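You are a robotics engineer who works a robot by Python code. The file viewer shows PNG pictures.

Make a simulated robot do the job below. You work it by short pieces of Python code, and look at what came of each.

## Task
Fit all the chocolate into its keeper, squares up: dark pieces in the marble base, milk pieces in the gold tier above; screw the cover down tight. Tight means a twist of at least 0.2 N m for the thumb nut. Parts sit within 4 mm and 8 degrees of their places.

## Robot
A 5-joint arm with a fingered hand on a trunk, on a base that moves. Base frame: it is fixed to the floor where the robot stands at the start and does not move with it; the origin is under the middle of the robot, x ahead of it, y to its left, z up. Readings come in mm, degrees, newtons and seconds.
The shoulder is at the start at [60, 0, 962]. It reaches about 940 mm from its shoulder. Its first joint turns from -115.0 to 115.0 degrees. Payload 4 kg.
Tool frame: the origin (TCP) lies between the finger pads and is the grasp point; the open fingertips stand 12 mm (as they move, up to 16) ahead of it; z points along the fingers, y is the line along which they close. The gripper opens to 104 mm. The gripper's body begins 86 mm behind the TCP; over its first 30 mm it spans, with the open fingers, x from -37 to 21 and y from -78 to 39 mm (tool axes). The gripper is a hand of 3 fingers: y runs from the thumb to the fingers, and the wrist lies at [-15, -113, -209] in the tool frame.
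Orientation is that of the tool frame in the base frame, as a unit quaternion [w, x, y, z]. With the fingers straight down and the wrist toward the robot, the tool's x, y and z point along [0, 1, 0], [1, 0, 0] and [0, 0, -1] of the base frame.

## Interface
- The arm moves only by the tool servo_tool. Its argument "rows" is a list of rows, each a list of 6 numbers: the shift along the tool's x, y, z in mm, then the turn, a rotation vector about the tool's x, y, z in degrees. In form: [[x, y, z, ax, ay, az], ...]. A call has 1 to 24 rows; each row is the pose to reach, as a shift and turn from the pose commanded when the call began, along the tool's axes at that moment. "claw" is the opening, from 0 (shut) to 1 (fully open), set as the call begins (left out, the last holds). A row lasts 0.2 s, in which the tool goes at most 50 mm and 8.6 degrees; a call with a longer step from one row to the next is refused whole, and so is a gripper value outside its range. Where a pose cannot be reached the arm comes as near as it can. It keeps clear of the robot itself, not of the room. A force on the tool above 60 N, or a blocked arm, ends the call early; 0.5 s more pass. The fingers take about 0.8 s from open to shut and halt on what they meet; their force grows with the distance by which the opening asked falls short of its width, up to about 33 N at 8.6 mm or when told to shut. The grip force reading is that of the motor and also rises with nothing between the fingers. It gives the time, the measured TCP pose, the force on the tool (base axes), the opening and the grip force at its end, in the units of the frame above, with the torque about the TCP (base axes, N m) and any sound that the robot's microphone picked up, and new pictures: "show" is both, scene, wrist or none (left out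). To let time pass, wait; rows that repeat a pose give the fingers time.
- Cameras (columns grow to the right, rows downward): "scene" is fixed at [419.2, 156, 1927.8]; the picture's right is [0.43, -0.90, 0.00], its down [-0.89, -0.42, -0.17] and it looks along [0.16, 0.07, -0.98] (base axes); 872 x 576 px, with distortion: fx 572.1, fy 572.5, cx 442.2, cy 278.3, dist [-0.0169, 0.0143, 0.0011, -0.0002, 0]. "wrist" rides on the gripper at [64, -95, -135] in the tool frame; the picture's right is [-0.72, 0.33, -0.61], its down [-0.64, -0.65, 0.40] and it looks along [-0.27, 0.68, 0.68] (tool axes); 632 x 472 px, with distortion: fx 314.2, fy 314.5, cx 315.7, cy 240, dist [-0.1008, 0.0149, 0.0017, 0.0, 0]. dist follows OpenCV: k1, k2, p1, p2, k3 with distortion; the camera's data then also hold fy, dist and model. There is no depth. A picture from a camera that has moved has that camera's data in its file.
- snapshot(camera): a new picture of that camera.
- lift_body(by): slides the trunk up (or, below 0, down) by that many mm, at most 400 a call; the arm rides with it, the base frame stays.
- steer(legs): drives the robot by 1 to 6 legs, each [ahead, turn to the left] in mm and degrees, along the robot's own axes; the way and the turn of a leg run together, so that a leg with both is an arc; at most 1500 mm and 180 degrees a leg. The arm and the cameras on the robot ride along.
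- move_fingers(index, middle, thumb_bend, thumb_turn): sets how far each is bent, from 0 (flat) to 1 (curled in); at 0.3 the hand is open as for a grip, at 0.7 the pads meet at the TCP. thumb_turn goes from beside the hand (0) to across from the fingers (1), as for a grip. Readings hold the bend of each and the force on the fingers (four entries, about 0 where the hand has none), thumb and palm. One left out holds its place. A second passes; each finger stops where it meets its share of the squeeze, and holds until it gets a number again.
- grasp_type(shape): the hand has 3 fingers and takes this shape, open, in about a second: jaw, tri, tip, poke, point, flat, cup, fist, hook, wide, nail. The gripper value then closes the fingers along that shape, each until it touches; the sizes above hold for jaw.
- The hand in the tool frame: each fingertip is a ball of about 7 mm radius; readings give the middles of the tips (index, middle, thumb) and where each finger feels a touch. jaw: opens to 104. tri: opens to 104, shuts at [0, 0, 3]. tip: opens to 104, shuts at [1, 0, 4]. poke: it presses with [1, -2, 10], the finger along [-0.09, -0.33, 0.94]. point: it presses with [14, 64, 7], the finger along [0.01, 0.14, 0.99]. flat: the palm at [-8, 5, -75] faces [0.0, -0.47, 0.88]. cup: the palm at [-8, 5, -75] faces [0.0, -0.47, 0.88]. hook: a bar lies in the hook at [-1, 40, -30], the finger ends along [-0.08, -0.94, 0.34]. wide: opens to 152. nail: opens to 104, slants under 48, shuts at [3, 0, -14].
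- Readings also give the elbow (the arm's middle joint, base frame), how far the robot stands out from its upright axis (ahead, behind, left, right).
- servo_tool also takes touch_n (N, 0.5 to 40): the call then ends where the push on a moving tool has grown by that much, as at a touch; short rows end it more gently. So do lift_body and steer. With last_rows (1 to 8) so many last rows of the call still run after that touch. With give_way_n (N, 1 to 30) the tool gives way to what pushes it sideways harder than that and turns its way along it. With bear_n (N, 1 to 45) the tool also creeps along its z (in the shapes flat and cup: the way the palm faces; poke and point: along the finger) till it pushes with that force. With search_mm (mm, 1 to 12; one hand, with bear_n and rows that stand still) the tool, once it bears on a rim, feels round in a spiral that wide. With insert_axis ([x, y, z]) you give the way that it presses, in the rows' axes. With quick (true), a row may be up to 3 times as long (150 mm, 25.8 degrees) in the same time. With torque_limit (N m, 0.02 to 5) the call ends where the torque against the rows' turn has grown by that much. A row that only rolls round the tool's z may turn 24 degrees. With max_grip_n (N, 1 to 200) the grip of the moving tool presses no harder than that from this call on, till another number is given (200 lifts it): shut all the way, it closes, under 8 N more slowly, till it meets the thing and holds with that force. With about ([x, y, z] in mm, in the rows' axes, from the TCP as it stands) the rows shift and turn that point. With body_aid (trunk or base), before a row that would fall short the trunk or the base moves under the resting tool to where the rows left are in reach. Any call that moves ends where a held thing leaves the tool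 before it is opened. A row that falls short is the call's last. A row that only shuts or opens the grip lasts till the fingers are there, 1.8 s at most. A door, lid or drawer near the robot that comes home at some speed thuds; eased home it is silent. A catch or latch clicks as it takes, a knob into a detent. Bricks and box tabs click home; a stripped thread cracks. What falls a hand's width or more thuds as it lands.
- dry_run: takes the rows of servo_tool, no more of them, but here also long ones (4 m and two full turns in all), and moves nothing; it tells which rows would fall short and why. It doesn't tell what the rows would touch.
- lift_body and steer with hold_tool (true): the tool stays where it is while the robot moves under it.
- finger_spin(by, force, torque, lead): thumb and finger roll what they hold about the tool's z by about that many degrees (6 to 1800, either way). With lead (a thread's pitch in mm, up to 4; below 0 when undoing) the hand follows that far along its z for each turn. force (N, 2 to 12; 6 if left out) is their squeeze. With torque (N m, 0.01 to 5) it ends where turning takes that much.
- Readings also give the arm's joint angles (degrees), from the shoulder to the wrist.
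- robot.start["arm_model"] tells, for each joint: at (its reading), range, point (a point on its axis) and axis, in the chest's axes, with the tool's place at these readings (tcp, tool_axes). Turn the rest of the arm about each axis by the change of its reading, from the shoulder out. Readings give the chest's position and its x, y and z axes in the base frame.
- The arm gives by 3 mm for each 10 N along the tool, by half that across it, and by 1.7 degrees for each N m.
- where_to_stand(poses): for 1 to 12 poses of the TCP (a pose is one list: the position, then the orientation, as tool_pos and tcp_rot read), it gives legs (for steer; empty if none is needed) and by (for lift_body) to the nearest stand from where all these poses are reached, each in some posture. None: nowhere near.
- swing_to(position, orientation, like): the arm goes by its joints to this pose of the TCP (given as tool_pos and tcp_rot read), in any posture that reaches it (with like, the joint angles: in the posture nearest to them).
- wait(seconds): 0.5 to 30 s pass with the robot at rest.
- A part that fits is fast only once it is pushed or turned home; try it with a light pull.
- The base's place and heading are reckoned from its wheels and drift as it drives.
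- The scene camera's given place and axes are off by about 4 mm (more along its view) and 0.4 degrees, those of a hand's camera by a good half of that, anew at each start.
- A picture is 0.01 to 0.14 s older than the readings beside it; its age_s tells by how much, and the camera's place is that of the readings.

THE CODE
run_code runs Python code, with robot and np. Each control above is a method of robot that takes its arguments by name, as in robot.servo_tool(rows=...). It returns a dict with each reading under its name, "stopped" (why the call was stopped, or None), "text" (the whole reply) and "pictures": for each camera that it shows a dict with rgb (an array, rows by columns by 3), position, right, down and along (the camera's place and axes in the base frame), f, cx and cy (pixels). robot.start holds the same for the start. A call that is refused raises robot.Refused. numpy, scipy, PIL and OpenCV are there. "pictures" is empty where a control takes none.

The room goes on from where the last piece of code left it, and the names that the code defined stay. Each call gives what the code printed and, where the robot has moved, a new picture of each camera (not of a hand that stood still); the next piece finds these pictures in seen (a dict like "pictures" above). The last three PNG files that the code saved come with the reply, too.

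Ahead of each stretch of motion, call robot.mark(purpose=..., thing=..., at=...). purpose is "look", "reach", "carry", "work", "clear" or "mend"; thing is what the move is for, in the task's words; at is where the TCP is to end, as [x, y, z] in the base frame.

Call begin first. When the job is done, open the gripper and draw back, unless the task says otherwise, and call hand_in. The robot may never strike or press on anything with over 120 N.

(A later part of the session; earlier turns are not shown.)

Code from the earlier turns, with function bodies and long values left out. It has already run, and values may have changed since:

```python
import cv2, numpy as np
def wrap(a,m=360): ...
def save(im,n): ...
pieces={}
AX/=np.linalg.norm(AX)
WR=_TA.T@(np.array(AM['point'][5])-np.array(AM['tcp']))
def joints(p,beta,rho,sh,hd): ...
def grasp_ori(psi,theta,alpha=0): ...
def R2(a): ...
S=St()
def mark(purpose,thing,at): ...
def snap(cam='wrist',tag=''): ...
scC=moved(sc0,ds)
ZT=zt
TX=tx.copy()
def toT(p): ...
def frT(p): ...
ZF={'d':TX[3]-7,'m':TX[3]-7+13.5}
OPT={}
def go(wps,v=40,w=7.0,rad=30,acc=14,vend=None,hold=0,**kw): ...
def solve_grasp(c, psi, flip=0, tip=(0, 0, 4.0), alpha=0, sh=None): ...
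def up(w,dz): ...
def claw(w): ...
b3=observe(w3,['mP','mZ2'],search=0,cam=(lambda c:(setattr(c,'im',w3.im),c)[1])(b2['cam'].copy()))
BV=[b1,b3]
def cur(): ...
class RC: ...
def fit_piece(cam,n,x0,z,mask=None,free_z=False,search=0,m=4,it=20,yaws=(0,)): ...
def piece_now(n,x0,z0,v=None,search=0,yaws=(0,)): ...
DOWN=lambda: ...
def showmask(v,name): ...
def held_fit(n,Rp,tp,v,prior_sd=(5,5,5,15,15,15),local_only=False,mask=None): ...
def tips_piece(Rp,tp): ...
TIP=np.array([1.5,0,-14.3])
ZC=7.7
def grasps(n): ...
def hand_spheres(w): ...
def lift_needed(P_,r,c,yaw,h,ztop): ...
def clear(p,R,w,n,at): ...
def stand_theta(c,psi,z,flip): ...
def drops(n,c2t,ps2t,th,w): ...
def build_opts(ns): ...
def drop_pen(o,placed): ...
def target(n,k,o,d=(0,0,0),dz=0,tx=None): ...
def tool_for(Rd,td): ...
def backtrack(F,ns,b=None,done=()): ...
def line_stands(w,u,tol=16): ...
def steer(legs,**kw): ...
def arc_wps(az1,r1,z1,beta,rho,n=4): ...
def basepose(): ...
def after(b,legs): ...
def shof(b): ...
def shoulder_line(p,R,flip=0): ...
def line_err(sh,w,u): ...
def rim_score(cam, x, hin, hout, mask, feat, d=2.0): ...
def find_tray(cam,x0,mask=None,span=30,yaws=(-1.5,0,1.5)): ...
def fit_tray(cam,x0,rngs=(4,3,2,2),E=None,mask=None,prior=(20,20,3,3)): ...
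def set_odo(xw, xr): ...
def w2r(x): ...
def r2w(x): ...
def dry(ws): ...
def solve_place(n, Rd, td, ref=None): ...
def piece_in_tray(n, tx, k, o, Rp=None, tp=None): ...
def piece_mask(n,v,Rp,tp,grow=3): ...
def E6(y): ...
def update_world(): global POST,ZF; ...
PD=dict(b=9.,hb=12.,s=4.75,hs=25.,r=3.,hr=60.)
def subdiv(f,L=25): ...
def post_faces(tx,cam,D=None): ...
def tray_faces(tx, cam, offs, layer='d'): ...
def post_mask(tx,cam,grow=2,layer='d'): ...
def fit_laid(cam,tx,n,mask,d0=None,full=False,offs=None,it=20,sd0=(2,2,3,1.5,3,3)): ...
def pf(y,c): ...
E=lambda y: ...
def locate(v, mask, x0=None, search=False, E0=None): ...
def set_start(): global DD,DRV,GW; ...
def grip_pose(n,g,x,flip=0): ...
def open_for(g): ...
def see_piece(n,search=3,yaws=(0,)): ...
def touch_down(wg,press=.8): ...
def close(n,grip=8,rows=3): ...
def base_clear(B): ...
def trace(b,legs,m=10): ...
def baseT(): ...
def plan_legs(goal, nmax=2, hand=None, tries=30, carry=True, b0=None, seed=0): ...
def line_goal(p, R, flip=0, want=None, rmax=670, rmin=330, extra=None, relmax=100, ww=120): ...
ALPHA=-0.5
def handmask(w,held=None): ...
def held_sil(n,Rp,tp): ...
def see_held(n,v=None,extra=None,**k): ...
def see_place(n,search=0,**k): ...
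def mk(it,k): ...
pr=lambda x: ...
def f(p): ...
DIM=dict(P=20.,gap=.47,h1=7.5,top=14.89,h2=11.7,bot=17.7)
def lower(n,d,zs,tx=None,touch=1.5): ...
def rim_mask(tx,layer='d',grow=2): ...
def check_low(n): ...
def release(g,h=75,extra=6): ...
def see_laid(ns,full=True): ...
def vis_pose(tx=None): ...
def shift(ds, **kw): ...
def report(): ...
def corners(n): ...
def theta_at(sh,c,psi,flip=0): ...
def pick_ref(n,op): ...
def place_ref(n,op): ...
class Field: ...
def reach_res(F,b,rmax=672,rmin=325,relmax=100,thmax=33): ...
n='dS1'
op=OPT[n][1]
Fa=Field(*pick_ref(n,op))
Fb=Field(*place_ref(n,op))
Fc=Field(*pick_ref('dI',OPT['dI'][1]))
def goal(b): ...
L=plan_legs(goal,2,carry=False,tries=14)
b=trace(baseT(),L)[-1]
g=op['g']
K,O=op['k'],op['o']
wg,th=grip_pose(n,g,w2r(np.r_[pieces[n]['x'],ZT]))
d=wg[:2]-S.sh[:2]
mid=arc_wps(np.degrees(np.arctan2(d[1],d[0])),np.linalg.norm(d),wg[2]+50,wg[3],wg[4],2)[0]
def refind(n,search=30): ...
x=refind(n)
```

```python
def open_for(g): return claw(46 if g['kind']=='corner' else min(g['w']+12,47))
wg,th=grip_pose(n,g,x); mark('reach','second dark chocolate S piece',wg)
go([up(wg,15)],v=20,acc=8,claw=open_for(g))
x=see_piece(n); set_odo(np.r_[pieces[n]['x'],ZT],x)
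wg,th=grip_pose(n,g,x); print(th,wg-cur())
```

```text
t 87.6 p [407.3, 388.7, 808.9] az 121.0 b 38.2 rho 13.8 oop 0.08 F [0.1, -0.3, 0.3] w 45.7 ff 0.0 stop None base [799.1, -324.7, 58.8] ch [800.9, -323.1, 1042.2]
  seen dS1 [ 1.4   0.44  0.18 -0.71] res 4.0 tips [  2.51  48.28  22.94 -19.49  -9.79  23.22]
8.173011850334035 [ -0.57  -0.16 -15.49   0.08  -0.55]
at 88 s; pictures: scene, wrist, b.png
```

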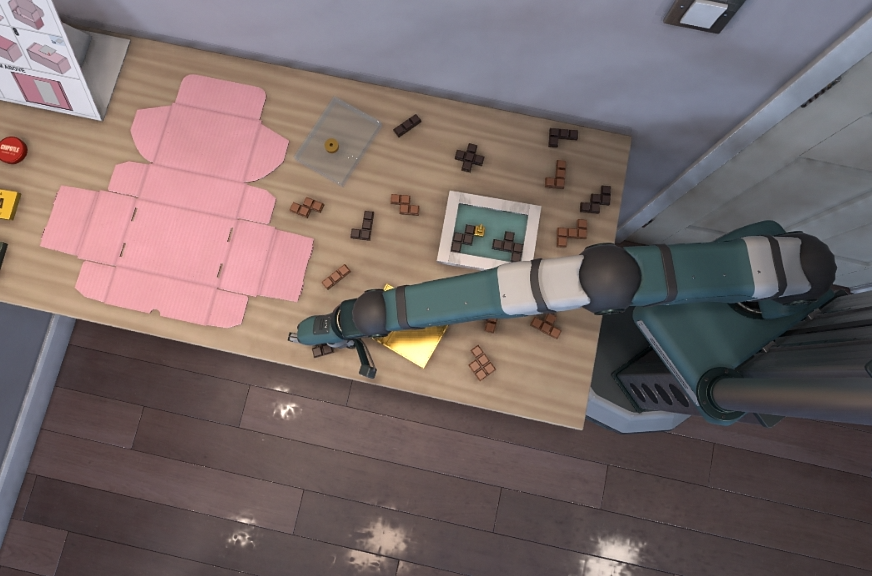

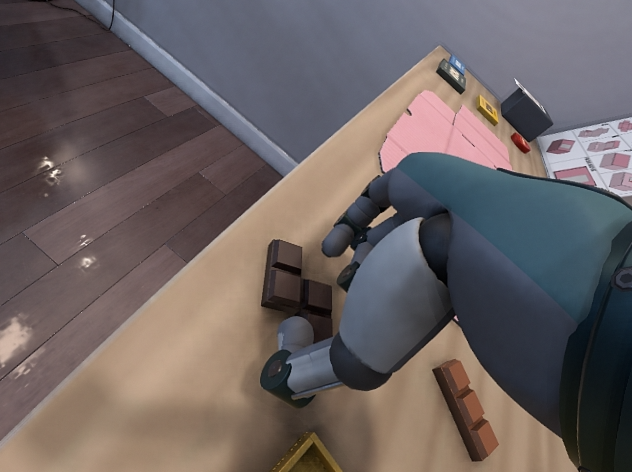

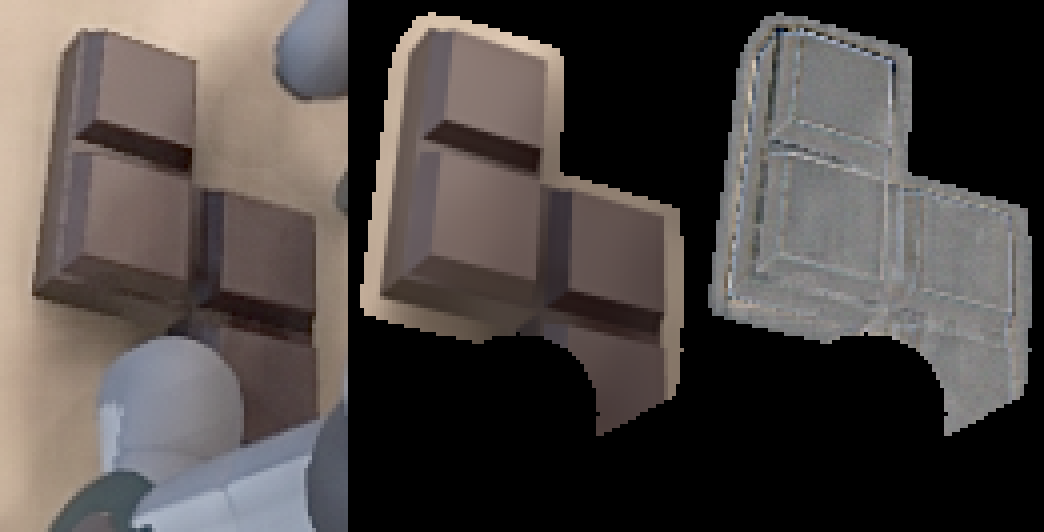

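```python
import glob,os
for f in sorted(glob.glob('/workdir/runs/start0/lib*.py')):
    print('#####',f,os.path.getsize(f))
print(os.getcwd())
import inspect,types
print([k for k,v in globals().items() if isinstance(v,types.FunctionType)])
print(n,op,g,K,O,x,wg,cur())
```

```text
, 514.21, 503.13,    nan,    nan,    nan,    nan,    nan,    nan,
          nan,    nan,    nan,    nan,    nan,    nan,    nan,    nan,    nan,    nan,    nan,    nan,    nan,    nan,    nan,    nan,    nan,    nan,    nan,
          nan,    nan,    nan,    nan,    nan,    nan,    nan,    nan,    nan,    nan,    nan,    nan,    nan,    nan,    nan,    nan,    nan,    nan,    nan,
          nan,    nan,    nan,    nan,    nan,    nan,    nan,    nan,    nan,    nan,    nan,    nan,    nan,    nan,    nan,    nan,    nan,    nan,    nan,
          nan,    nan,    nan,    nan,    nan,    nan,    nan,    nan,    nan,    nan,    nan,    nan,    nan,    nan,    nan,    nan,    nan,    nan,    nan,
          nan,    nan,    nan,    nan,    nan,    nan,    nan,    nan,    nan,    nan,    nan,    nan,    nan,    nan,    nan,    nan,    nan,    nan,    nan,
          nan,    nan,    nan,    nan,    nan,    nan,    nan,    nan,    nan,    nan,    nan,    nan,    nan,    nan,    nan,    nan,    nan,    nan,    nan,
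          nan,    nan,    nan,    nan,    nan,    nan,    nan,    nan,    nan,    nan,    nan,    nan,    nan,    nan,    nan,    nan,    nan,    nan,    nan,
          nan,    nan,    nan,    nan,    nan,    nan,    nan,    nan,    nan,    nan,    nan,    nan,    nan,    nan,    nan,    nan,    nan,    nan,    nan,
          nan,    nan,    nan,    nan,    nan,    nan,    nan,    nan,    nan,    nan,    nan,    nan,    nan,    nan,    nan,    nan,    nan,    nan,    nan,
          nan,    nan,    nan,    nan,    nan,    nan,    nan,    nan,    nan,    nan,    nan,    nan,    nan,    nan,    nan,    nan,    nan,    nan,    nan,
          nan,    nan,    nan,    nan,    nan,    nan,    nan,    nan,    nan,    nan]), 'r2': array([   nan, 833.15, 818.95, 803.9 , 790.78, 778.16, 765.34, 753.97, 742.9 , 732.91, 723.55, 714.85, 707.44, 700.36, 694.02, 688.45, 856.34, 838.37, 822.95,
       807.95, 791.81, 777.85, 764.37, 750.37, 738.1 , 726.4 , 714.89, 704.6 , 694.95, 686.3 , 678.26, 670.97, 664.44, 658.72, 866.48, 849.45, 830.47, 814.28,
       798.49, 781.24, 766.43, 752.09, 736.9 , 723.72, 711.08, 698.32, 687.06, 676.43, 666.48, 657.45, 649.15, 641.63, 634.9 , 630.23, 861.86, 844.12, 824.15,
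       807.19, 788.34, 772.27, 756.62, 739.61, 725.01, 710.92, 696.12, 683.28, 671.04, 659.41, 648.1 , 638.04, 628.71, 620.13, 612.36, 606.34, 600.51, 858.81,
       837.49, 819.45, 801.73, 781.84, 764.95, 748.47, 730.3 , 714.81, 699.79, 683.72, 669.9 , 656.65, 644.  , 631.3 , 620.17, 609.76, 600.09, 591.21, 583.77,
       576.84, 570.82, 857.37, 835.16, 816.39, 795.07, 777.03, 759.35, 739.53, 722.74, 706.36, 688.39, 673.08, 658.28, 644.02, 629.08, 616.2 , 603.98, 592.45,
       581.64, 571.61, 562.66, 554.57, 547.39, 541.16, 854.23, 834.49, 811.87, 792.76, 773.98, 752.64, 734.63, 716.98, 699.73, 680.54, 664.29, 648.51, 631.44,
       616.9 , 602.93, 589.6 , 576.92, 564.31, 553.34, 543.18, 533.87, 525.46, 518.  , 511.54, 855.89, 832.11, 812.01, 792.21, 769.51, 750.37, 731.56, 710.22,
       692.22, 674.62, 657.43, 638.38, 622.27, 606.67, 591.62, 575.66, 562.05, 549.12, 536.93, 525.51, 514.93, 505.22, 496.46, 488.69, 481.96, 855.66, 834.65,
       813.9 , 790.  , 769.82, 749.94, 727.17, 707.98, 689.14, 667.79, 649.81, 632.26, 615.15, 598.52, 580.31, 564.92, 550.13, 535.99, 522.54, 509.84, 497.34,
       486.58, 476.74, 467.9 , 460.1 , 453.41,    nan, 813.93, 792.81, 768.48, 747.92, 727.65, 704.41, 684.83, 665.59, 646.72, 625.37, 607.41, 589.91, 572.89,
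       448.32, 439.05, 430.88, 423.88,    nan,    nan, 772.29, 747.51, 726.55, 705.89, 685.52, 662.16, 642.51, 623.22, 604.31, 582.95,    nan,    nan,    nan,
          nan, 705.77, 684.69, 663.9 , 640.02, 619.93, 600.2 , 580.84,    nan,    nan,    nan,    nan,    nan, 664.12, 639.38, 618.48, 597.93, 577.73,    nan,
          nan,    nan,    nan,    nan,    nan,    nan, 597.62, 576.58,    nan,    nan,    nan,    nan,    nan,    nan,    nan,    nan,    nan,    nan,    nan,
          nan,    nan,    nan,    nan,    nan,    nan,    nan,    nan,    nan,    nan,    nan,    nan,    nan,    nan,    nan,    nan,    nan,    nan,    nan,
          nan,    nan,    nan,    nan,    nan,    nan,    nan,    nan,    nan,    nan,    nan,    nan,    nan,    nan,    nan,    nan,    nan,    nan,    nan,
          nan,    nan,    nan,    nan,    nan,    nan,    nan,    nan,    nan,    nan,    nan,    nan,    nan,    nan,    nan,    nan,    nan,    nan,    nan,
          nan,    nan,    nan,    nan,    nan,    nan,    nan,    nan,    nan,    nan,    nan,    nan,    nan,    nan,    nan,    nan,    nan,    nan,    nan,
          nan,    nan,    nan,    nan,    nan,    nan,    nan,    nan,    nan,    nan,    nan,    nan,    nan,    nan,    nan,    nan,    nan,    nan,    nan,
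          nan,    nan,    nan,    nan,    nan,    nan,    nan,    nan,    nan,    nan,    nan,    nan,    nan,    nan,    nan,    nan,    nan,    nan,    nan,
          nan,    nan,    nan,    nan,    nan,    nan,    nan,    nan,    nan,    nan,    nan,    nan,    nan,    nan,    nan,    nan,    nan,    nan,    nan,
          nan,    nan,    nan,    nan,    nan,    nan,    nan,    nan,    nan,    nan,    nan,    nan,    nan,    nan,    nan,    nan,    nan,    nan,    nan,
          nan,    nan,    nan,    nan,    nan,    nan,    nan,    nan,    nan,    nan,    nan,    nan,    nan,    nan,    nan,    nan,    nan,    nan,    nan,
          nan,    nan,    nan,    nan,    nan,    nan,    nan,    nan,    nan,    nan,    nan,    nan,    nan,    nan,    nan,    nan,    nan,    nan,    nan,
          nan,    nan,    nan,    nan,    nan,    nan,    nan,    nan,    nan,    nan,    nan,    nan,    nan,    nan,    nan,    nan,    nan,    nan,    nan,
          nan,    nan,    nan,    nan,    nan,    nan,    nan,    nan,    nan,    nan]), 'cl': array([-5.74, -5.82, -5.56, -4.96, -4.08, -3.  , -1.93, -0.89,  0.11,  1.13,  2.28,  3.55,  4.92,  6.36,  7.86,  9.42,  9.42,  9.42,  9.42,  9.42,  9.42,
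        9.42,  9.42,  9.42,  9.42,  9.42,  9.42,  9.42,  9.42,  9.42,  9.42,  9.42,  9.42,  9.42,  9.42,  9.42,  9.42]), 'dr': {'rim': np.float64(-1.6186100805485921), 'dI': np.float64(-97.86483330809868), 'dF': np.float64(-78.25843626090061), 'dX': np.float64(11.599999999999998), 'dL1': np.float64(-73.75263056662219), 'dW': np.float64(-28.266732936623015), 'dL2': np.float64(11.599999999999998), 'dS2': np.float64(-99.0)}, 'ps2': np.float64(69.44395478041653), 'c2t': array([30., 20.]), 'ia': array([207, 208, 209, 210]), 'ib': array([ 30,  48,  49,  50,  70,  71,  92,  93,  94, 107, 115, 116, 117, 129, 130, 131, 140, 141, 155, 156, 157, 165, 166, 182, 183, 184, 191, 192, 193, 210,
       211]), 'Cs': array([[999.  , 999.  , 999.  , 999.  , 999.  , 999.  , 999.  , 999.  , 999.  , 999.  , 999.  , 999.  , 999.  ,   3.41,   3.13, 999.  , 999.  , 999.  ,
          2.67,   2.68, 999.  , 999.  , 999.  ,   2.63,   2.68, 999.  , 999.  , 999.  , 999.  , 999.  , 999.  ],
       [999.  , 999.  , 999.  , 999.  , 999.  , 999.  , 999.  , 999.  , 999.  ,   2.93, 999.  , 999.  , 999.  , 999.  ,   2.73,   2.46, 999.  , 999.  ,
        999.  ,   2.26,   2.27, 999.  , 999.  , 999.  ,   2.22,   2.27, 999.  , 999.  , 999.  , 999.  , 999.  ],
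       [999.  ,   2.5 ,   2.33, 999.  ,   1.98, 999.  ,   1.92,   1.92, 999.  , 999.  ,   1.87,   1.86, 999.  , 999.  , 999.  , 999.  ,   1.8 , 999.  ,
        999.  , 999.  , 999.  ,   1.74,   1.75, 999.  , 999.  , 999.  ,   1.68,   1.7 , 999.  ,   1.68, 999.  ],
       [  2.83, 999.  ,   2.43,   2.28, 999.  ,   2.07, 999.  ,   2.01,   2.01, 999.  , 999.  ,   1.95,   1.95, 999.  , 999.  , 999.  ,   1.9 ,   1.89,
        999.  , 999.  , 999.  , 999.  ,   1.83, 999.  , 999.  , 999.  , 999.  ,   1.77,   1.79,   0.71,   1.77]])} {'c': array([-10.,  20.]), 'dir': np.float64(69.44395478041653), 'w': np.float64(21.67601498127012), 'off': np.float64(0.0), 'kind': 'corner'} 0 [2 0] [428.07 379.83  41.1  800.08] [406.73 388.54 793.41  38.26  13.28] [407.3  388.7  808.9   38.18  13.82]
at 88 s; pictures: none, as the robot has not moved
```

```python
d='/workdir/runs/start0/'
open(d+'allA.txt','w').write(''.join('##### '+f+'\n'+open(d+f).read() for f in ['lib.py','lib2.py','lib3.py','lib6.py','lib7.py','lib8.py']))
open(d+'allB.txt','w').write(''.join('##### '+f+'\n'+open(d+f).read() for f in ['lib13.py','lib14.py','lib15.py']))
import re
src=''.join(open(f).read() for f in glob.glob(d+'lib*.py'))
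defd=set(re.findall(r'def (\w+)',src))
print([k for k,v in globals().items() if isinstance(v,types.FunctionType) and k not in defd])
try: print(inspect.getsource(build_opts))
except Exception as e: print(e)
print(os.listdir(d))
```

```text
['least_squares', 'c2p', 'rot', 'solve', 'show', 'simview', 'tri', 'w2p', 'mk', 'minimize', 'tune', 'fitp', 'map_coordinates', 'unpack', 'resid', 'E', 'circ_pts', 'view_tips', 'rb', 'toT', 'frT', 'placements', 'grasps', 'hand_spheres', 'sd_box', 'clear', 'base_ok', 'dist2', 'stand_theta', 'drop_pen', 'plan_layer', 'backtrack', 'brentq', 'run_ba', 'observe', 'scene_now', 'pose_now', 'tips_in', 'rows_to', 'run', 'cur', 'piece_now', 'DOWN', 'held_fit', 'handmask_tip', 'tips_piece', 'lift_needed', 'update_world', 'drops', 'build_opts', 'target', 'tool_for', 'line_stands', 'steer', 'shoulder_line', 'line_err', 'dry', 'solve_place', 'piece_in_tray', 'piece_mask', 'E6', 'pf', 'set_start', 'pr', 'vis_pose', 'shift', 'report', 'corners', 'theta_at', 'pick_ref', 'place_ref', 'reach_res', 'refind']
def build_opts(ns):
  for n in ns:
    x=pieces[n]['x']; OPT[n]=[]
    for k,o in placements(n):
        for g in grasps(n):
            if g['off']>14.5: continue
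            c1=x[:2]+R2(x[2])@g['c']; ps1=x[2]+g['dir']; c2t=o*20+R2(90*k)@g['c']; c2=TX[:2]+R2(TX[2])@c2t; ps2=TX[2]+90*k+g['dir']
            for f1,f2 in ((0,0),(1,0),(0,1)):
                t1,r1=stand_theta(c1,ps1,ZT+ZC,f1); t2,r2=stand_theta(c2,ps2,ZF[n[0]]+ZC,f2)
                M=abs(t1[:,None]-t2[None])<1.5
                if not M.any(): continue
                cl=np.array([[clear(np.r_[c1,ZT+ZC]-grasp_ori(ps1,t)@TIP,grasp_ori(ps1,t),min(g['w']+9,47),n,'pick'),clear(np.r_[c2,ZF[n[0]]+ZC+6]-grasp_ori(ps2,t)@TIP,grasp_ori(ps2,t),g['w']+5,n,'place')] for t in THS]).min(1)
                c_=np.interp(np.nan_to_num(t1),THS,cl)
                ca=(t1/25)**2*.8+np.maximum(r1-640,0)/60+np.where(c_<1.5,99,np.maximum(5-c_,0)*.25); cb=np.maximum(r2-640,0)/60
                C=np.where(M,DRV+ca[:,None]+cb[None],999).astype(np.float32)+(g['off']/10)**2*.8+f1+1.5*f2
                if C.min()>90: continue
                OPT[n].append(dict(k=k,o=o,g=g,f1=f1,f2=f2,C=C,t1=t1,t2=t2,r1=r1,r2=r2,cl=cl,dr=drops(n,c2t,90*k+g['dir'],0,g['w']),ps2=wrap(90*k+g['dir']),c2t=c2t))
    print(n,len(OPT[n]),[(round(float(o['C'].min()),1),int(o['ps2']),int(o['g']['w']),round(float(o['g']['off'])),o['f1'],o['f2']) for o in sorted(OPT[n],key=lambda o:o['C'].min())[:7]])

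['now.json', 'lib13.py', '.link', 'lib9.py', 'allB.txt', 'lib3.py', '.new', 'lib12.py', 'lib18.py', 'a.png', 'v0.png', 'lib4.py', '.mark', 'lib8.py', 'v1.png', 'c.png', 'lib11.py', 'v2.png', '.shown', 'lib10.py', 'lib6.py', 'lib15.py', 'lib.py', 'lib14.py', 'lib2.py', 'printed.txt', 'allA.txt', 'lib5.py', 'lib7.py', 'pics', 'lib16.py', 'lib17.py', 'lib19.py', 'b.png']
at 88 s; pictures: none, as the robot has not moved
```

View /workdir/runs/start0/allA.txt

```text
     1	##### lib.py
     2	
     3	import cv2, numpy as np
     4	from PIL import Image
     5	from scipy.spatial.transform import Rotation as Rot
     6	from scipy.optimize import least_squares
     7	def crop(im,x0,y0,x1,y1,sc,name):
     8	    c=cv2.resize(np.ascontiguousarray(im[y0:y1,x0:x1]),None,fx=sc,fy=sc,interpolation=cv2.INTER_CUBIC)
     9	    Image.fromarray(c).save(name)
    10	def orth(M):
    11	    u,s,vt=np.linalg.svd(M); return u@vt
    12	class Cam:
    13	    def __init__(s,p=None):
    14	        if p is None: return
    15	        s.R=orth(np.array([p['right'],p['down'],p['along']],float).T); s.t=np.array(p['position'],float)
    16	        s.f=p['f']; s.fy=p['fy']; s.cx=p['cx']; s.cy=p['cy']; s.d=np.array(p['dist'],float); s.im=p['rgb']
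    17	    def copy(s):
    18	        c=Cam(); c.__dict__.update(s.__dict__); c.R=s.R.copy(); c.t=s.t.copy(); return c
    19	    def proj(s,X):
    20	        X=np.asarray(X,float); q=(X-s.t)@s.R
    21	        x=q[...,0]/q[...,2]; y=q[...,1]/q[...,2]; r2=x*x+y*y
    22	        k1,k2,p1,p2,k3=s.d; k=1+k1*r2+k2*r2*r2+k3*r2**3
    23	        xd=x*k+2*p1*x*y+p2*(r2+2*x*x); yd=y*k+p1*(r2+2*y*y)+2*p2*x*y
    24	        return np.stack([xd*s.f+s.cx,yd*s.fy+s.cy],-1)
    25	    def ray(s,uv):
    26	        uv=np.asarray(uv,float); xd=(uv[...,0]-s.cx)/s.f; yd=(uv[...,1]-s.cy)/s.fy
    27	        x=xd.copy(); y=yd.copy(); k1,k2,p1,p2,k3=s.d
    28	        for i in range(25):
    29	            r2=x*x+y*y; k=1+k1*r2+k2*r2*r2+k3*r2**3
    30	            x=(xd-2*p1*x*y-p2*(r2+2*x*x))/k; y=(yd-p1*(r2+2*y*y)-2*p2*x*y)/k
    31	        return np.stack([x,y,np.ones_like(x)],-1)@s.R.T
    32	    def hit(s,uv,z):
    33	        r=s.ray(uv); t=(z-s.t[2])/r[...,2]; return s.t+r*t[...,None]
    34	def q2R(q): return Rot.from_quat([q[1],q[2],q[3],q[0]]).as_matrix()
    35	def R2q(R):
    36	    x,y,z,w=Rot.from_matrix(R).as_quat(); return [w,x,y,z]
    37	def Rz(a): return Rot.from_euler('z',a,degrees=True).as_matrix()
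    38	def Ry(a): return Rot.from_euler('y',a,degrees=True).as_matrix()
    39	def Rx(a): return Rot.from_euler('x',a,degrees=True).as_matrix()
    40	def rv(v): return Rot.from_rotvec(np.asarray(v,float),degrees=True).as_matrix()
    41	def tov(R): return Rot.from_matrix(R).as_rotvec(degrees=True)
    42	def wrap(a,m=360): return (a+m/2)%m-m/2
    43	def rectify(cam,c,yaw,z,w,h,s):
    44	    # picture with right = yaw-90 direction, up = yaw direction; s px per mm
    45	    u=(np.arange(int(w*s))+.5)/s-w/2; v=(np.arange(int(h*s))+.5)/s-h/2
    46	    U,V=np.meshgrid(u,v); a=np.radians(yaw)
    47	    X=np.stack([c[0]+U*np.sin(a)-V*np.cos(a),c[1]-U*np.cos(a)-V*np.sin(a),np.full_like(U,z)],-1)
    48	    p=cam.proj(X).astype(np.float32)
    49	    o=cv2.remap(np.ascontiguousarray(cam.im),p[...,0],p[...,1],cv2.INTER_CUBIC)
    50	    o[((X-cam.t)@cam.R)[...,2]<=1]=0
    51	    return o
    52	def save(im,n): Image.fromarray(np.clip(im,0,255).astype(np.uint8)).save(n)
    53	##### lib2.py
    54	
    55	AM=robot.start['arm_model']
    56	JI=[0,1,3,5,6]
    57	def fk(q):
    58	    R=np.eye(3); t=np.zeros(3)
    59	    for i,a in zip(JI,q):
    60	        Ri=rv(np.array(AM['axis'][i])/np.linalg.norm(AM['axis'][i])*(a-AM['at'][i])); p=np.array(AM['point'][i])
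    61	        t=t+R@(p-Ri@p); R=R@Ri
    62	    return R@np.array(AM['tcp'])+t, R@orth(np.array(AM['tool_axes']).T)
    63	_TA=orth(np.array(AM['tool_axes']).T)
    64	AX=_TA.T@np.array(AM['axis'][6]); AX/=np.linalg.norm(AX)
    65	WR=_TA.T@(np.array(AM['point'][5])-np.array(AM['tcp']))
    66	R0=np.array([[0,1,0],[1,0,0],[0,0,-1.]]).T
    67	B0=np.degrees(np.arctan2(AX[1],AX[2]))
    68	_p=[np.array(AM['point'][i]) for i in (1,3,5)]
    69	L1=np.linalg.norm(_p[1]-_p[0]); L2=np.linalg.norm(_p[2]-_p[1])
    70	def _lean(v): return np.degrees(np.arctan2(np.hypot(v[0],v[1]),v[2]))
    71	O2=AM['at'][1]-_lean(_p[1]-_p[0]); O4=AM['at'][3]-(_lean(_p[2]-_p[1])-_lean(_p[1]-_p[0])); O6=AM['at'][5]-(_lean(np.array(AM['axis'][6]))-_lean(_p[2]-_p[1]))
    72	def ori(az,beta,rho): return Rz(az)@Ry(B0-beta)@R0@rv(AX*rho)
    73	def pose5(p,beta,rho,sh):
    74	    # reachable orientation at TCP p for a shoulder at sh
    75	    o=-ori(0,beta,rho)@WR; d=np.array(p[:2])-sh[:2]
    76	    az=np.degrees(np.arctan2(d[1],d[0])-np.arcsin(o[1]/np.linalg.norm(d)))
    77	    return ori(az,beta,rho),az
    78	def par5(p,R,sh):
    79	    w=np.array(p)+R@WR; d=w[:2]-sh[:2]; az=np.degrees(np.arctan2(d[1],d[0]))
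    80	    a=Rz(-az)@R@AX; beta=np.degrees(np.arctan2(a[0],-a[2]))
    81	    rho=tov(ori(az,beta,0).T@R)@AX
    82	    return az,beta,rho,np.degrees(np.arcsin(a[1]))
    83	def joints(p,beta,rho,sh,hd):
    84	    R,az=pose5(p,beta,rho,sh); w=np.array(p)+R@WR-sh; r=np.hypot(w[0],w[1]); D=np.hypot(r,w[2])
    85	    c=(D*D-L1*L1-L2*L2)/(2*L1*L2)
    86	    if abs(c)>1: return None
    87	    e=np.degrees(np.arccos(c)); l1=np.degrees(np.arctan2(r,w[2])-np.arctan2(L2*np.sin(np.radians(e)),L1+L2*c))
    88	    return np.array([wrap(hd-az),l1+O2,e+O4,180-beta-l1-e+O6,rho])
    89	def grasp_ori(psi,theta,alpha=0): return Rz(psi)@R0@Rx(alpha)@Ry(theta)
    90	def shoulder(r):
    91	    A=orth(np.array(r['chest axes']).T); return np.array(r['chest position'])+A@[60,0,0],np.degrees(np.arctan2(A[1,0],A[0,0]))
    92	def R2(a): a=np.radians(a); return np.array([[np.cos(a),-np.sin(a)],[np.sin(a),np.cos(a)]])
    93	def torows(poses,p0,Rc):
    94	    return [[float(x) for x in list(Rc.T@(p-p0))+list(tov(Rc.T@R))] for p,R in poses]
    95	##### lib3.py
    96	
    97	import pickle
    98	LOG=[]
    99	class St: pass
   100	S=St()
   101	def upd(r,tag=''):
   102	    S.r=r; S.p=np.array(r['tool_pos'],float); S.R=q2R(r['tcp_rot']); S.sh,S.hd=shoulder(r)
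   103	    S.az,S.beta,S.rho,S.oop=par5(S.p,S.R,S.sh)
   104	    LOG.append((tag,{k:v for k,v in r.items()}))
   105	    return r
   106	def brief(r=None):
   107	    r=r or S.r
   108	    print('t',r['time_s'],'p',r['tool_pos'],'az %.1f b %.1f rho %.1f oop %.2f'%(S.az,S.beta,S.rho,S.oop),'F',r['force'],'w',r['width'],'ff',r['finger_force'],'stop',r['stopped'],'base',r['robot x, y, heading'],'ch',r['chest position'])
   109	def path5(wps,v=40,w=7.0,rad=30,acc=14,vend=None,start=None):
   110	    # wps: (x,y,z,beta,rho); rounded corners; eased speed
   111	    W=[np.array(list(S.p)+[S.beta,S.rho]) if start is None else np.array(start,float)]+[np.array(x,float) for x in wps]
   112	    pts=[W[0]]
   113	    for i in range(1,len(W)-1):
   114	        a,b,c=W[i-1],W[i],W[i+1]; la=np.linalg.norm((a-b)[:3])+1e-6; lc=np.linalg.norm((c-b)[:3])+1e-6
   115	        A=b+(a-b)*min(.5,rad/la); C=b+(c-b)*min(.5,rad/lc)
   116	        pts+=[(1-t)**2*A+2*t*(1-t)*b+t*t*C for t in np.linspace(0,1,12)]
   117	    pts.append(W[-1]); D=[]
   118	    for a,b in zip(pts[:-1],pts[1:]):
   119	        n=max(1,int(np.linalg.norm(b-a)/3)); D+=[a+(b-a)*k/n for k in range(n)]
   120	    D=np.array(D+[pts[-1]]); Rs=[pose5(d[:3],d[3],d[4],S.sh)[0] for d in D]
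   121	    ds=[max(np.linalg.norm((D[i+1]-D[i])[:3]),np.linalg.norm(tov(Rs[i].T@Rs[i+1]))*v/w,1e-6) for i in range(len(D)-1)]
   122	    s=np.r_[0,np.cumsum(ds)]; L=s[-1]
   123	    for n in range(1,80):
   124	        k=np.arange(n); st=np.minimum(np.minimum((k+.7)*acc,(n-1-k)*acc+(vend or .5*acc)),v)
   125	        if st.sum()>=L: break
   126	    ss=np.cumsum(st*L/st.sum()); out=[]
   127	    for x in ss:
   128	        d=np.array([np.interp(x,s,D[:,j]) for j in range(5)]); out.append((d[:3],pose5(d[:3],d[3],d[4],S.sh)[0],d))
   129	    return out
   130	def check(path):
   131	    ok=True
   132	    for p,R,d in path:
   133	        q=joints(p,d[3],d[4],S.sh,S.hd)
   134	        if q is None or abs(q[0])>112 or q[1]<-17.5 or q[2]>146.5 or q[2]<13 or abs(q[3])>114 or abs(q[4])>171: print('limit',d,q); ok=False
   135	    return ok
   136	def go(wps,v=40,w=7.0,rad=30,acc=14,vend=None,hold=0,**kw):
   137	    path=path5(wps,v,w,rad,acc,vend); assert check(path); path=path+[path[-1]]*hold; assert len(path)<=24,len(path)
   138	    r=robot.servo_tool(rows=torows([(p,R) for p,R,d in path],S.p,S.R),**kw); upd(r,'go'); brief()
   139	    if r['stopped'] or 'short' in r['text'] or 'sound' in r['text']: print(r['text'])
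   140	    return r
   141	def mark(purpose,thing,at): robot.mark(purpose=purpose,thing=thing,at=[round(float(x),1) for x in at[:3]])
   142	VIEWS=[]
   143	def snap(cam='wrist',tag=''):
   144	    r=robot.snapshot(camera=cam); p=r['pictures'][cam]; c=Cam(p); c.p=S.p.copy(); c.Rt=S.R.copy(); c.tag=tag; c.kind=cam; c.rd=S.r; c.stand=getattr(S,'stand',0)
   145	    VIEWS.append(c); return c
   146	##### lib6.py
   147	
   148	from scipy.ndimage import map_coordinates
   149	def edge_pts(cam,A,B,rng=4,step=4,mask=None,thr=8,trim=3):
   150	    # find a picture edge near the projected segment A-B; gives (fractions, measured px, normals)
   151	    L=np.linalg.norm(B-A); pa,pb=cam.proj(A),cam.proj(B); tt=np.linspace(trim/L,1-trim/L,400); X=A+(B-A)*tt[:,None]
   152	    q=(X-cam.t)@cam.R; p=cam.proj(X); H,W=cam.im.shape[:2]
   153	    ok=(q[:,2]>20)&(np.hypot(q[:,0],q[:,1])<1.6*q[:,2])&(p[:,0]>rng+2)&(p[:,0]<W-rng-3)&(p[:,1]>rng+2)&(p[:,1]<H-rng-3)
   154	    if ok.sum()<3: return np.zeros(0),np.zeros((0,2)),np.zeros((0,2))
   155	    d=np.gradient(p,axis=0); ds=np.linalg.norm(d,axis=1); d/=ds[:,None]; s=np.cumsum(ds*ok)
   156	    idx=np.unique(np.searchsorted(s,np.arange(step/2,s[-1],step))); idx=idx[ok[idx]]
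   157	    if not hasattr(cam,'sm') or cam.sm_id!=id(cam.im): cam.sm=cv2.GaussianBlur(cam.im.astype(np.float32),(0,0),.6); cam.sm_id=id(cam.im)
   158	    o=np.arange(-rng-1,rng+1.01,.25); T=[];Pm=[];N=[]
   159	    for i in idx:
   160	        n=np.array([-d[i,1],d[i,0]]); G=p[i]+o[:,None,None]*n+np.arange(-1.5,1.6,1)[None,:,None]*d[i]
   161	        if mask is not None and not mask[np.clip(G[...,1].round().astype(int),0,H-1),np.clip(G[...,0].round().astype(int),0,W-1)].all(): continue
   162	        v=cv2.remap(cam.sm,G[...,0].astype(np.float32),G[...,1].astype(np.float32),cv2.INTER_CUBIC).mean(1)
   163	        g=np.linalg.norm(v[4:]-v[:-4],axis=1); oo=o[2:-2]; k=np.argmax(g*np.exp(-.5*(oo/rng)**2))
   164	        while 0<k<len(g)-1 and max(g[k-1],g[k+1])>g[k]: k+=1 if g[k+1]>g[k-1] else -1
   165	        if k<2 or k>len(g)-3 or g[k]<thr: continue
   166	        c=np.polyfit(oo[k-2:k+3],g[k-2:k+3],2)
   167	        if c[0]>=0: continue
   168	        T.append(tt[i]); Pm.append(p[i]+n*np.clip(-c[1]/2/c[0],oo[k]-.3,oo[k]+.3)); N.append(n)
   169	    return np.array(T),np.array(Pm).reshape(-1,2),np.array(N).reshape(-1,2)
   170	def rect_edges(hx,hy,z,c=(0,0)):
   171	    q=np.c_[SQ*[hx,hy]+c,np.full(4,z)]; return [(q[k],q[(k+1)%4]) for k in range(4)]
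   172	def place(E,R,t): return [(R@a+t,R@b+t) for a,b in E]
   173	def meas_edges(cam,E,rng=4,mask=None,**k): return [edge_pts(cam,a,b,rng,mask=mask,**k) for a,b in E]
   174	def edge_res(cam,E,M):
   175	    return np.concatenate([((cam.proj(a+(b-a)*T[:,None])-Pm)*N).sum(1) for (a,b),(T,Pm,N) in zip(E,M) if len(T)]+[np.zeros(0)])
   176	def draw(cam,E,name=None,box=None,sc=3,M=None,im=None,col=(255,0,0)):
   177	    H,W=cam.im.shape[:2]; x0,y0,x1,y1=box or (0,0,W,H)
   178	    o=im if im is not None else cv2.resize(np.ascontiguousarray(cam.im[y0:y1,x0:x1]),None,fx=sc,fy=sc,interpolation=cv2.INTER_CUBIC)
   179	    f=lambda p:np.round(((p-[x0,y0]+.5)*sc-.5)*16).astype(np.int32)
   180	    for a,b in E:
   181	        X=a+(b-a)*np.linspace(0,1,16)[:,None]; q=(X-cam.t)@cam.R; X=X[(q[:,2]>10)&(np.hypot(q[:,0],q[:,1])<1.7*q[:,2])]
   182	        if len(X)>1: cv2.polylines(o,[f(cam.proj(X))],False,col,1,cv2.LINE_AA,4)
   183	    for T,Pm,N in (M or []):
   184	        for p in Pm: cv2.circle(o,tuple(int(v) for v in f(p)),20,(0,255,0),-1,cv2.LINE_AA,4)
   185	    if name: save(o,name)
   186	    return o
   187	##### lib7.py
   188	
   189	from scipy.optimize import brentq
   190	def go(wps,v=40,w=7.0,rad=30,acc=14,vend=None,hold=0,**kw):
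   191	    path=path5(wps,v,w,rad,acc,vend); assert check(path); path=path+[path[-1]]*hold; assert len(path)<=24,len(path)
   192	    Rp=pose5(S.p,S.beta,S.rho,S.sh)[0]
   193	    rows=[[float(x) for x in list(S.R.T@(p-S.p))+list(tov(Rp.T@R))] for p,R,d in path]
   194	    r=robot.servo_tool(rows=rows,**kw); upd(r,'go'); brief()
   195	    if r['stopped'] or 'short' in r['text'] or 'sound' in r['text']: print(r['text'])
   196	    return r
   197	def solve_grasp(c,psi,flip=0,tip=(0,0,4.),alpha=0,sh=None):
   198	    # c: where the middle between the tips is to be; gives TCP pose as (x,y,z,beta,rho), tilt
   199	    sh=S.sh if sh is None else sh
   200	    def f(th):
   201	        R=grasp_ori(psi,th,alpha); w=c+R@(WR-tip); a=R@AX; d=w[:2]-sh[:2]
   202	        return wrap(np.degrees(np.arctan2(a[1],a[0])-np.arctan2(d[1],d[0]))+180*flip)
   203	    th=brentq(f,-55,55); R=grasp_ori(psi,th,alpha); p=c-R@np.array(tip); az,b,rho,oop=par5(p,R,sh)
   204	    return np.r_[p,b,rho],th
   205	def up(w,dz): return np.array(w)+[0,0,dz,0,0]
   206	def claw(w): return float(np.clip(w/103.5,0,1))
   207	def tips(): return np.array(S.r['fingertips'])
   208	##### lib8.py
   209	
   210	HE=np.zeros(6)
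   211	CT_R0=CT_R.copy(); CT_t0=np.array([62.6,-94.2,-135.6])
   212	def toolcam(he=None,im=None):
   213	    he=HE if he is None else he; c=wc0.copy(); c.R=rv(he[3:6])@CT_R0; c.t=CT_t0+he[:3]; c.im=im; return c
   214	def camat(p,R,im=None,he=None):
   215	    c=toolcam(he,im); c.t=p+R@c.t; c.R=R@c.R; return c
   216	def avgpose(v):
   217	    # the TCP from the reading, the picture's camera data and the joints
   218	    R1=v.Rt; R2_=v.R@CT_R0.T; R=R1@rv(tov(R1.T@R2_)/2)
   219	    q=[v.rd['joint angles'][i] for i in JI]; pf,Rf=fk(q); A=orth(np.array(v.rd['chest axes']).T); pf=A@pf+v.rd['chest position']+[0,0,.7]
   220	    return (v.p+(v.t-R@CT_t0)+pf)/3,R
   221	def handmask(w):
   222	    # True where the hand does not hide the view
   223	    c=toolcam(); m=np.zeros((472,632),np.uint8); t=np.array(w)
   224	    cv2.fillPoly(m,[np.array([(632,200),(500,160),(408,146),(388,168),(352,195),(340,225),(345,262),(325,290),(318,335),(345,378),(385,372),(450,330),(480,400),(560,472),(632,472)])],1)
   225	    def seg(a,b,r0,r1):
   226	        for s in np.linspace(0,1,8):
   227	            X=np.array(a)*(1-s)+np.array(b)*s; p=c.proj(X); cv2.circle(m,tuple(int(round(v)) for v in p),int(np.ceil((r0*(1-s)+r1*s)*c.f/((X-c.t)@c.R[:,2])+1.5)),1,-1)
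   228	    i=t[0]; th=t[2]; h=i[1]; k=np.clip((35-h)/35,-1,1)
   229	    seg(i,i+[2,14+4*k,-13+3*k],7.2,9.5); seg(i+[2,14+4*k,-13+3*k],(6,min(h+27,60),-36),10,11); seg((6,min(h+27,60),-36),(8,50,-70),11,12)
   230	    h=-th[1]; k=np.clip((35-h)/35,-1,1); ip=th+[0,-12-4*k,-19+3*k]; mp=np.array([0,-h*.45-26,-46])
   231	    seg(th,ip,8.3,9.5); seg(ip,ip+[.1,0,0],13,13); seg(ip,mp,10,12); seg(mp+[0,1,-6],(0,-24,-80),15.5,20)
   232	    return m==0
   233	def fit_piece(cam,n,x0,z,mask=None,free_z=False,search=0,m=4,it=20):
   234	    g=pieces[n]['g']; f=lambda x,c: piece_faces(g,Rz(x[2]),np.array([x[0],x[1],x[3]]),c)
   235	    x0=np.r_[x0[:3],z]; sc=np.linalg.norm(cam.t-[x0[0],x0[1],z])/cam.f
   236	    if search:
   237	        T=RC(cam,f,x0,mask=mask,m=int(search/sc)+3,ss=2); st=max(1.5,search/5); best=None
   238	        for dx in np.arange(-search,search+.1,st):
   239	            for dy in np.arange(-search,search+.1,st):
   240	                c=(T.res(x0+[dx,dy,0,0])**2).sum()
   241	                if best is None or c<best[0]: best=(c,x0+[dx,dy,0,0])
   242	        x0=best[1]
   243	    for rep in range(2):
   244	        T=RC(cam,f,x0,mask=mask,m=m); idx=[0,1,2,3] if free_z and rep else [0,1,2]
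   245	        x0,sd,c=gn([(T,idx)],x0,[.35*sc,.35*sc,.8*sc,.4*sc],it=it,prior=(lambda x:(x[3:4]-z)/2.))
   246	    return x0,sd,c,T
   247	def cellpts(n,x,zt): return np.c_[pieces[n]['g']*20.@R2(x[2]).T+x[:2],np.full(len(pieces[n]['g']),zt+8)]
   248	def trayE(x): return place(rect_edges(x[4],x[5],x[3])+rect_edges(x[6],x[7],x[3]),Rz(x[2]),np.array([x[0],x[1],0]))
   249	
```

View /workdir/runs/start0/allB.txt

```text
     1	##### lib13.py
     2	
     3	def rim_score(cam,x,hin,hout,mask,feat,d=2.):
     4	    # brightness step across the rim's eight edges
     5	    R=Rz(x[2]); t=np.array([x[0],x[1],0]); out=0; P_=[];W=[]
     6	    for (hx,hy),sg in ((hin,1),(hout,-1)):
     7	        for a,b in rect_edges(hx,hy,x[3]):
     8	            e=(b-a)/np.linalg.norm(b-a); n=np.array([e[1],-e[0],0]); X=a+(b-a)*np.linspace(.05,.95,20)[:,None]
     9	            P_+=[X+sg*n*d,X-sg*n*d]
    10	    P_=np.array(P_)@R.T+t; p=cam.proj(P_); H,Wd=cam.im.shape[:2]; q=(P_-cam.t)@cam.R
    11	    ok=(p[...,0]>0)&(p[...,0]<Wd-1)&(p[...,1]>0)&(p[...,1]<H-1)&(q[...,2]>20)&(np.hypot(q[...,0],q[...,1])<1.6*q[...,2]); i=np.clip(p[...,1].round().astype(int),0,H-1); j=np.clip(p[...,0].round().astype(int),0,Wd-1)
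    12	    if mask is not None: ok&=mask[i,j]
    13	    v=feat[i,j]; return (np.clip(v[0::2]-v[1::2],-40,50)*(ok[0::2]&ok[1::2])).sum()
    14	def find_tray(cam,x0,mask=None,span=30,yaws=(-1.5,0,1.5)):
    15	    feat=cv2.GaussianBlur(cam.im.astype(np.float32).min(-1),(0,0),.8); best=(-1e9,None)
    16	    for a in yaws:
    17	        for dx in np.arange(-span,span+.1,2.):
    18	            for dy in np.arange(-span,span+.1,2.):
    19	                x=np.array(x0[:4])+[dx,dy,a,0]; s=rim_score(cam,x,TX[4:6],TX[6:8],mask,feat)
    20	                if s>best[0]: best=(s,x)
    21	    return best[1]
    22	def fit_tray(cam,x0,rngs=(4,3,2,2),E=None,mask=None,prior=(20,20,3,3)):
    23	    x=np.array(x0[:4],float); E=E or (lambda y:trayE(np.r_[y,TX[4:]]))
    24	    for rng in rngs:
    25	        M=meas_edges(cam,E(x),rng,mask=mask); o=least_squares(lambda y:np.r_[edge_res(cam,E(y),M),(y-x0[:4])/np.array(prior)*.3],x,loss='cauchy',f_scale=.25 if rng<3 else 1.); x=o.x
    26	    S.M=M; S.sd=np.sqrt(np.diag(np.linalg.inv(o.jac.T@o.jac)))*.3; return np.r_[x,TX[4:]],np.median(np.abs(o.fun)),len(o.fun)
    27	# the map (world) against the wheel frame: S.OD = (dx,dy,dyaw,dz) about the base's middle
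    28	def set_odo(xw,xr):
    29	    # xw: (x,y,yaw,z) of a thing in the map; xr: the same as seen in the robot's readings
    30	    a=xr[2]-xw[2]; S.Ra=a; S.ta=np.array(xr[:2])-R2(a)@np.array(xw[:2]); S.za=xr[3]-xw[3]
    31	def w2r(x):
    32	    x=np.array(x,float); x[:2]=R2(S.Ra)@x[:2]+S.ta
    33	    if len(x)>2: x[2]+=S.Ra
    34	    if len(x)>3: x[3]+=S.za
    35	    return x
    36	def r2w(x):
    37	    x=np.array(x,float); x[:2]=R2(-S.Ra)@(x[:2]-S.ta)
    38	    if len(x)>2: x[2]-=S.Ra
    39	    if len(x)>3: x[3]-=S.za
    40	    return x
    41	##### lib14.py
    42	
    43	PD=dict(b=9.,hb=12.,s=4.75,hs=25.,r=3.,hr=60.)
    44	PLACED={}
    45	def subdiv(f,L=25):
    46	    out=[]
    47	    for k in range(len(f)):
    48	        a,b=f[k],f[(k+1)%len(f)]; n=max(1,int(np.linalg.norm(b-a)/L)); out+=[a+(b-a)*i/n for i in range(n)]
    49	    return np.array(out)
    50	def post_faces(tx,cam,D=None):
    51	    D=D or PD; R=Rz(tx[2]); t=np.r_[tx[:2]+R2(tx[2])@[0,20],tx[3]-6.7]; cl=R.T@(cam.t-t); a=np.radians(np.arange(0,360,30)); ci=np.c_[np.cos(a),np.sin(a)]
    52	    F=prism_faces([SQ*D['b']],0,D['hb'],cl,30)+prism_faces([SQ*D['s']],D['hb'],D['hs'],cl,35)+[(f,40) for f,c in prism_faces([ci*D['r']],D['hs'],D['hr'],cl,40)]
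    53	    return [(f@R.T+t,c) for f,c in F]
    54	def tray_faces(tx,cam,offs,layer='d'):
    55	    # all laid pieces of a layer with rim and post, far to near
    56	    sides=[];tops=[];fr=[]
    57	    for n,(k,o,d) in offs.items():
    58	        if n[0]!=layer: continue
    59	        R,t=target(n,k,o,d=d[:3],dz=d[3] if len(d)>3 else 0,tx=tx)
    60	        if len(d)>4:
    61	            cg=np.r_[pieces[n]['g'].mean(0)*20,0]; c=t+R@cg; R=rv(Rz(tx[2])@[d[4],d[5],0])@R; t=c-R@cg
    62	        F=piece_faces(pieces[n]['g'],R,t,cam); grp=[]
    63	        for f,c in F:
    64	            if c==1: tops.append((f,c))
    65	            elif c<6: sides.append((f,2+(c-2+k)%4))
    66	            else:
    67	                grp.append((f,c if c==6 else 7+(c-7+k)%4+4*((c-7)//4)))
    68	                if c==6: fr.append(grp); grp=[]
    69	    R=Rz(tx[2]); t=np.r_[tx[:2],tx[3]+(0 if layer=='d' else ZF['m']-TX[3]+RIMH)]; hi=tx[4:6] if layer=='d' else TIN; ho=tx[6:8] if layer=='d' else TOUT
    70	    qi=np.c_[SQ*hi,np.zeros(4)]; qo=np.c_[SQ*ho,np.zeros(4)]
    71	    rim=[(subdiv(np.array([qi[k],qo[k],qo[(k+1)%4],qi[(k+1)%4]]))@R.T+t,20) for k in range(4)]
    72	    rim=[(f,c) for f,c in rim if ((f-cam.t)@cam.R[:,2]).min()>30]
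    73	    dist=lambda f:-np.linalg.norm(f.mean(0)[:2]-cam.t[:2])
    74	    sides.sort(key=lambda x:dist(x[0])); fr.sort(key=lambda g:dist(g[-1][0]))
    75	    return sides+rim+tops+[x for g in fr for x in g]
    76	def post_mask(tx,cam,grow=2,layer='d'):
    77	    F=post_faces(tx,cam); D=dict(PD)
    78	    if layer=='m': D['hb']=PD['hs']; F=post_faces(tx,cam,D); 
    79	    zc=tx[3]-6.7+(7 if layer=='d' else 21); F=[(np.c_[f[:,:2],np.maximum(f[:,2],zc)],c) for f,c in F]
    80	    L=raster(F,cam,(0,0,cam.im.shape[1],cam.im.shape[0]),1)>0
    81	    return ~(cv2.dilate(L.astype(np.uint8),np.ones((2*grow+1,)*2,np.uint8))>0)
    82	def fit_laid(cam,tx,n,mask,d0=None,full=False,offs=None,it=20,sd0=(2,2,3,1.5,3,3)):
    83	    offs=dict(PLACED if offs is None else offs); k,o,d=offs[n]; x0=np.zeros(6); d=d if d0 is None else d0; x0[:len(d)]=d
    84	    def f(x,c): offs[n]=(k,o,x); return tray_faces(tx,c,offs,n[0])
    85	    own=lambda x,c: piece_faces(pieces[n]['g'],*target(n,k,o,d=x[:3],dz=x[3],tx=tx),c)
    86	    T=RC(cam,own,x0,mask=mask&post_mask(tx,cam,layer=n[0]),m=3); T.faces=f; T.classes=[0]+sorted({c for _,c in f(x0,cam)})
    87	    sc=np.linalg.norm(cam.t-[tx[0],tx[1],tx[3]])/cam.f
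    88	    x,sd,c=gn([(T,list(range(6)) if full else [0,1,2])],x0,np.array([.35,.35,.8,.35,.9,.9])*sc,it=it,prior=lambda x:(x-x0*[1,1,1,0,0,0])/np.array(sd0),noise=10.)
    89	    S.T=T; S.fx=x; return x,sd,c
    90	##### lib15.py
    91	
    92	def locate(v,mask,x0=None,search=False,E0=None):
    93	    # the marble base in the readings' frame, and a camera levelled against it
    94	    cam=camat(S.p,S.R,v.im); x0=w2r(TX[:4]) if x0 is None else x0[:4]
    95	    if search: x0=find_tray(cam,x0,mask,span=search)
    96	    E0=E0 or rect_edges(TX[4],TX[5],0)+rect_edges(TX[6],TX[7],0)
    97	    E=lambda y:place(E0,rv([y[4],y[5],0])@Rz(y[2]),np.array([y[0],y[1],y[3]])); y0=np.r_[x0,0,0]; y=y0.copy()
    98	    for rng in (4,3,2,2):
    99	        M=meas_edges(cam,E(y),rng,mask=mask,step=3); o=least_squares(lambda y:np.r_[edge_res(cam,E(y),M),(y-y0)/np.array([20,20,3,3,.12,.12])*.3],y,loss='cauchy',f_scale=.25 if rng<3 else 1.); y=o.x
   100	    S.M=M; S.E=E(y); S.cam0=cam; sd=np.sqrt(np.diag(np.linalg.inv(o.jac.T@o.jac)))*.3; c=np.array([y[0],y[1],y[3]]); Q=rv([y[4],y[5],0]).T
   101	    c2=cam.copy(); c2.R=Q@cam.R; c2.t=Q@(cam.t-c)+c; tx=np.r_[y[:4],TX[4:]]
   102	    print('  tray moved',y[:4]-w2r(TX[:4]),'tilt',y[4:],'sd',sd[:4],'res %.2f n %d'%(np.median(abs(o.fun)),len(o.fun)))
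   103	    set_odo(TX,tx); S.tx=tx; return tx,c2
   104	
```

```python
names=['tri','toT','frT','placements','grasps','hand_spheres','sd_box','clear','base_ok','dist2','stand_theta','drop_pen','plan_layer','backtrack','observe','scene_now','pose_now','tips_in','rows_to','run','cur','piece_now','DOWN','held_fit','tips_piece','lift_needed','update_world','drops','target','tool_for','line_stands','steer','shoulder_line','line_err','dry','solve_place','piece_in_tray','piece_mask','set_start','vis_pose','shift','report','corners','theta_at','pick_ref','place_ref','reach_res','refind']
t=''
for k in names:
    try: t+=inspect.getsource(globals()[k])
    except Exception as e: t+='# '+k+' '+str(e)+'\n'
try: t+=inspect.getsource(Field)
except Exception as e:
    for k,v in Field.__dict__.items():
        if isinstance(v,types.FunctionType): t+=inspect.getsource(v)
h=t[:15000].rfind('\ndef ')
open(d+'allC.txt','w').write(t[:h]); open(d+'allD.txt','w').write(t[h:]); print(len(t))
print(ALPHA,TIP,ZC,ZF,PD,DIM,TX,ZT)
for k in pieces: print(k,pieces[k]['x'],toT(pieces[k]['x'][:2]),pieces[k]['g'].tolist())
```

```text
14533
-0.5 [  1.5   0.  -14.3] 7.7 {'d': np.float64(818.9060144517881), 'm': np.float64(832.6060144517882)} {'b': 9.45, 'hb': 12, 's': 4.6, 'hs': 25.5, 'r': 2.8, 'hr': 54.0} {'P': 20.0, 'gap': 0.47, 'h1': 7.5, 'top': 14.89, 'h2': 11.7, 'bot': 17.7} [720.54 191.28  15.22 825.61  50.5   70.7   73.2   93.35] 799.8475755274845
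dI [846.45 453.17 -28.14] [927.17 249.37] [[0, 0], [1, 0], [2, 0]]
dF [793.49 412.36 -24.7 ] [866.34 221.63] [[0, 0], [0, -1], [1, -1], [0, -2], [-1, -2]]
dX [855.31 295.89  10.23] [900.13  94.18] [[0, 0], [1, 0], [0, 1], [0, -1], [-1, 0]]
dL1 [980.01 159.14  20.21] [990.56 -67.29] [[0, 0], [0, -1], [0, -2], [-1, 0]]
dW [909.91  13.33  19.28] [ 889.22 -193.41] [[0, 0], [-1, 0], [-1, 1], [-2, 1], [-2, 2]]
dL2 [654.26 428.78  17.93] [734.46 269.21] [[0, 0], [-1, 0], [-2, 0], [-2, 1]]
dS1 [408.06 378.85  41.04] [483.36 276.42] [[0, 0], [0, 1], [-1, 1], [-1, 2]]
dS2 [572.63 -71.9   20.09] [ 541.39 -199.91] [[0, 0], [-1, 0], [-1, 1], [-2, 1]]
mS1 [605.36 570.29   3.23] [718.93 418.12] [[0, 0], [0, -1], [1, -1], [1, -2]]
mS2 [709.16 394.63  20.78] [780.19 223.49] [[0, 0], [0, -1], [-1, -1], [-1, -2]]
mI [496.05 439.85 -25.47] [582.88 315.87] [[0, 0], [1, 0], [2, 0]]
mL [920.91 118.13  18.79] [923.71 -93.83] [[0, 0], [-1, 0], [-2, 0], [-2, 1]]
mZ1 [822.79  29.94  21.43] [ 808.13 -157.46] [[0, 0], [-1, 0], [-1, 1], [-1, 2], [-2, 2]]
mZ2 [585.56 158.61  10.15] [606.27  21.66] [[0, 0], [-1, 0], [-1, -1], [-1, -2], [-2, -2]]
mT [599.82  33.07  -2.56] [ 591.69 -103.85] [[0, 0], [0, -1], [0, -2], [1, -1]]
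mP [499.44 115.83 -29.  ] [512.7   -0.48] [[0, 0], [0, -1], [0, -2], [-1, -1], [-1, -2]]
old [507.15  -3.83  19.02] [ 493.06 -118.76] [[0, 0], [-1, 0], [-1, 1], [-2, 1]]
at 88 s; pictures: none, as the robot has not moved
```

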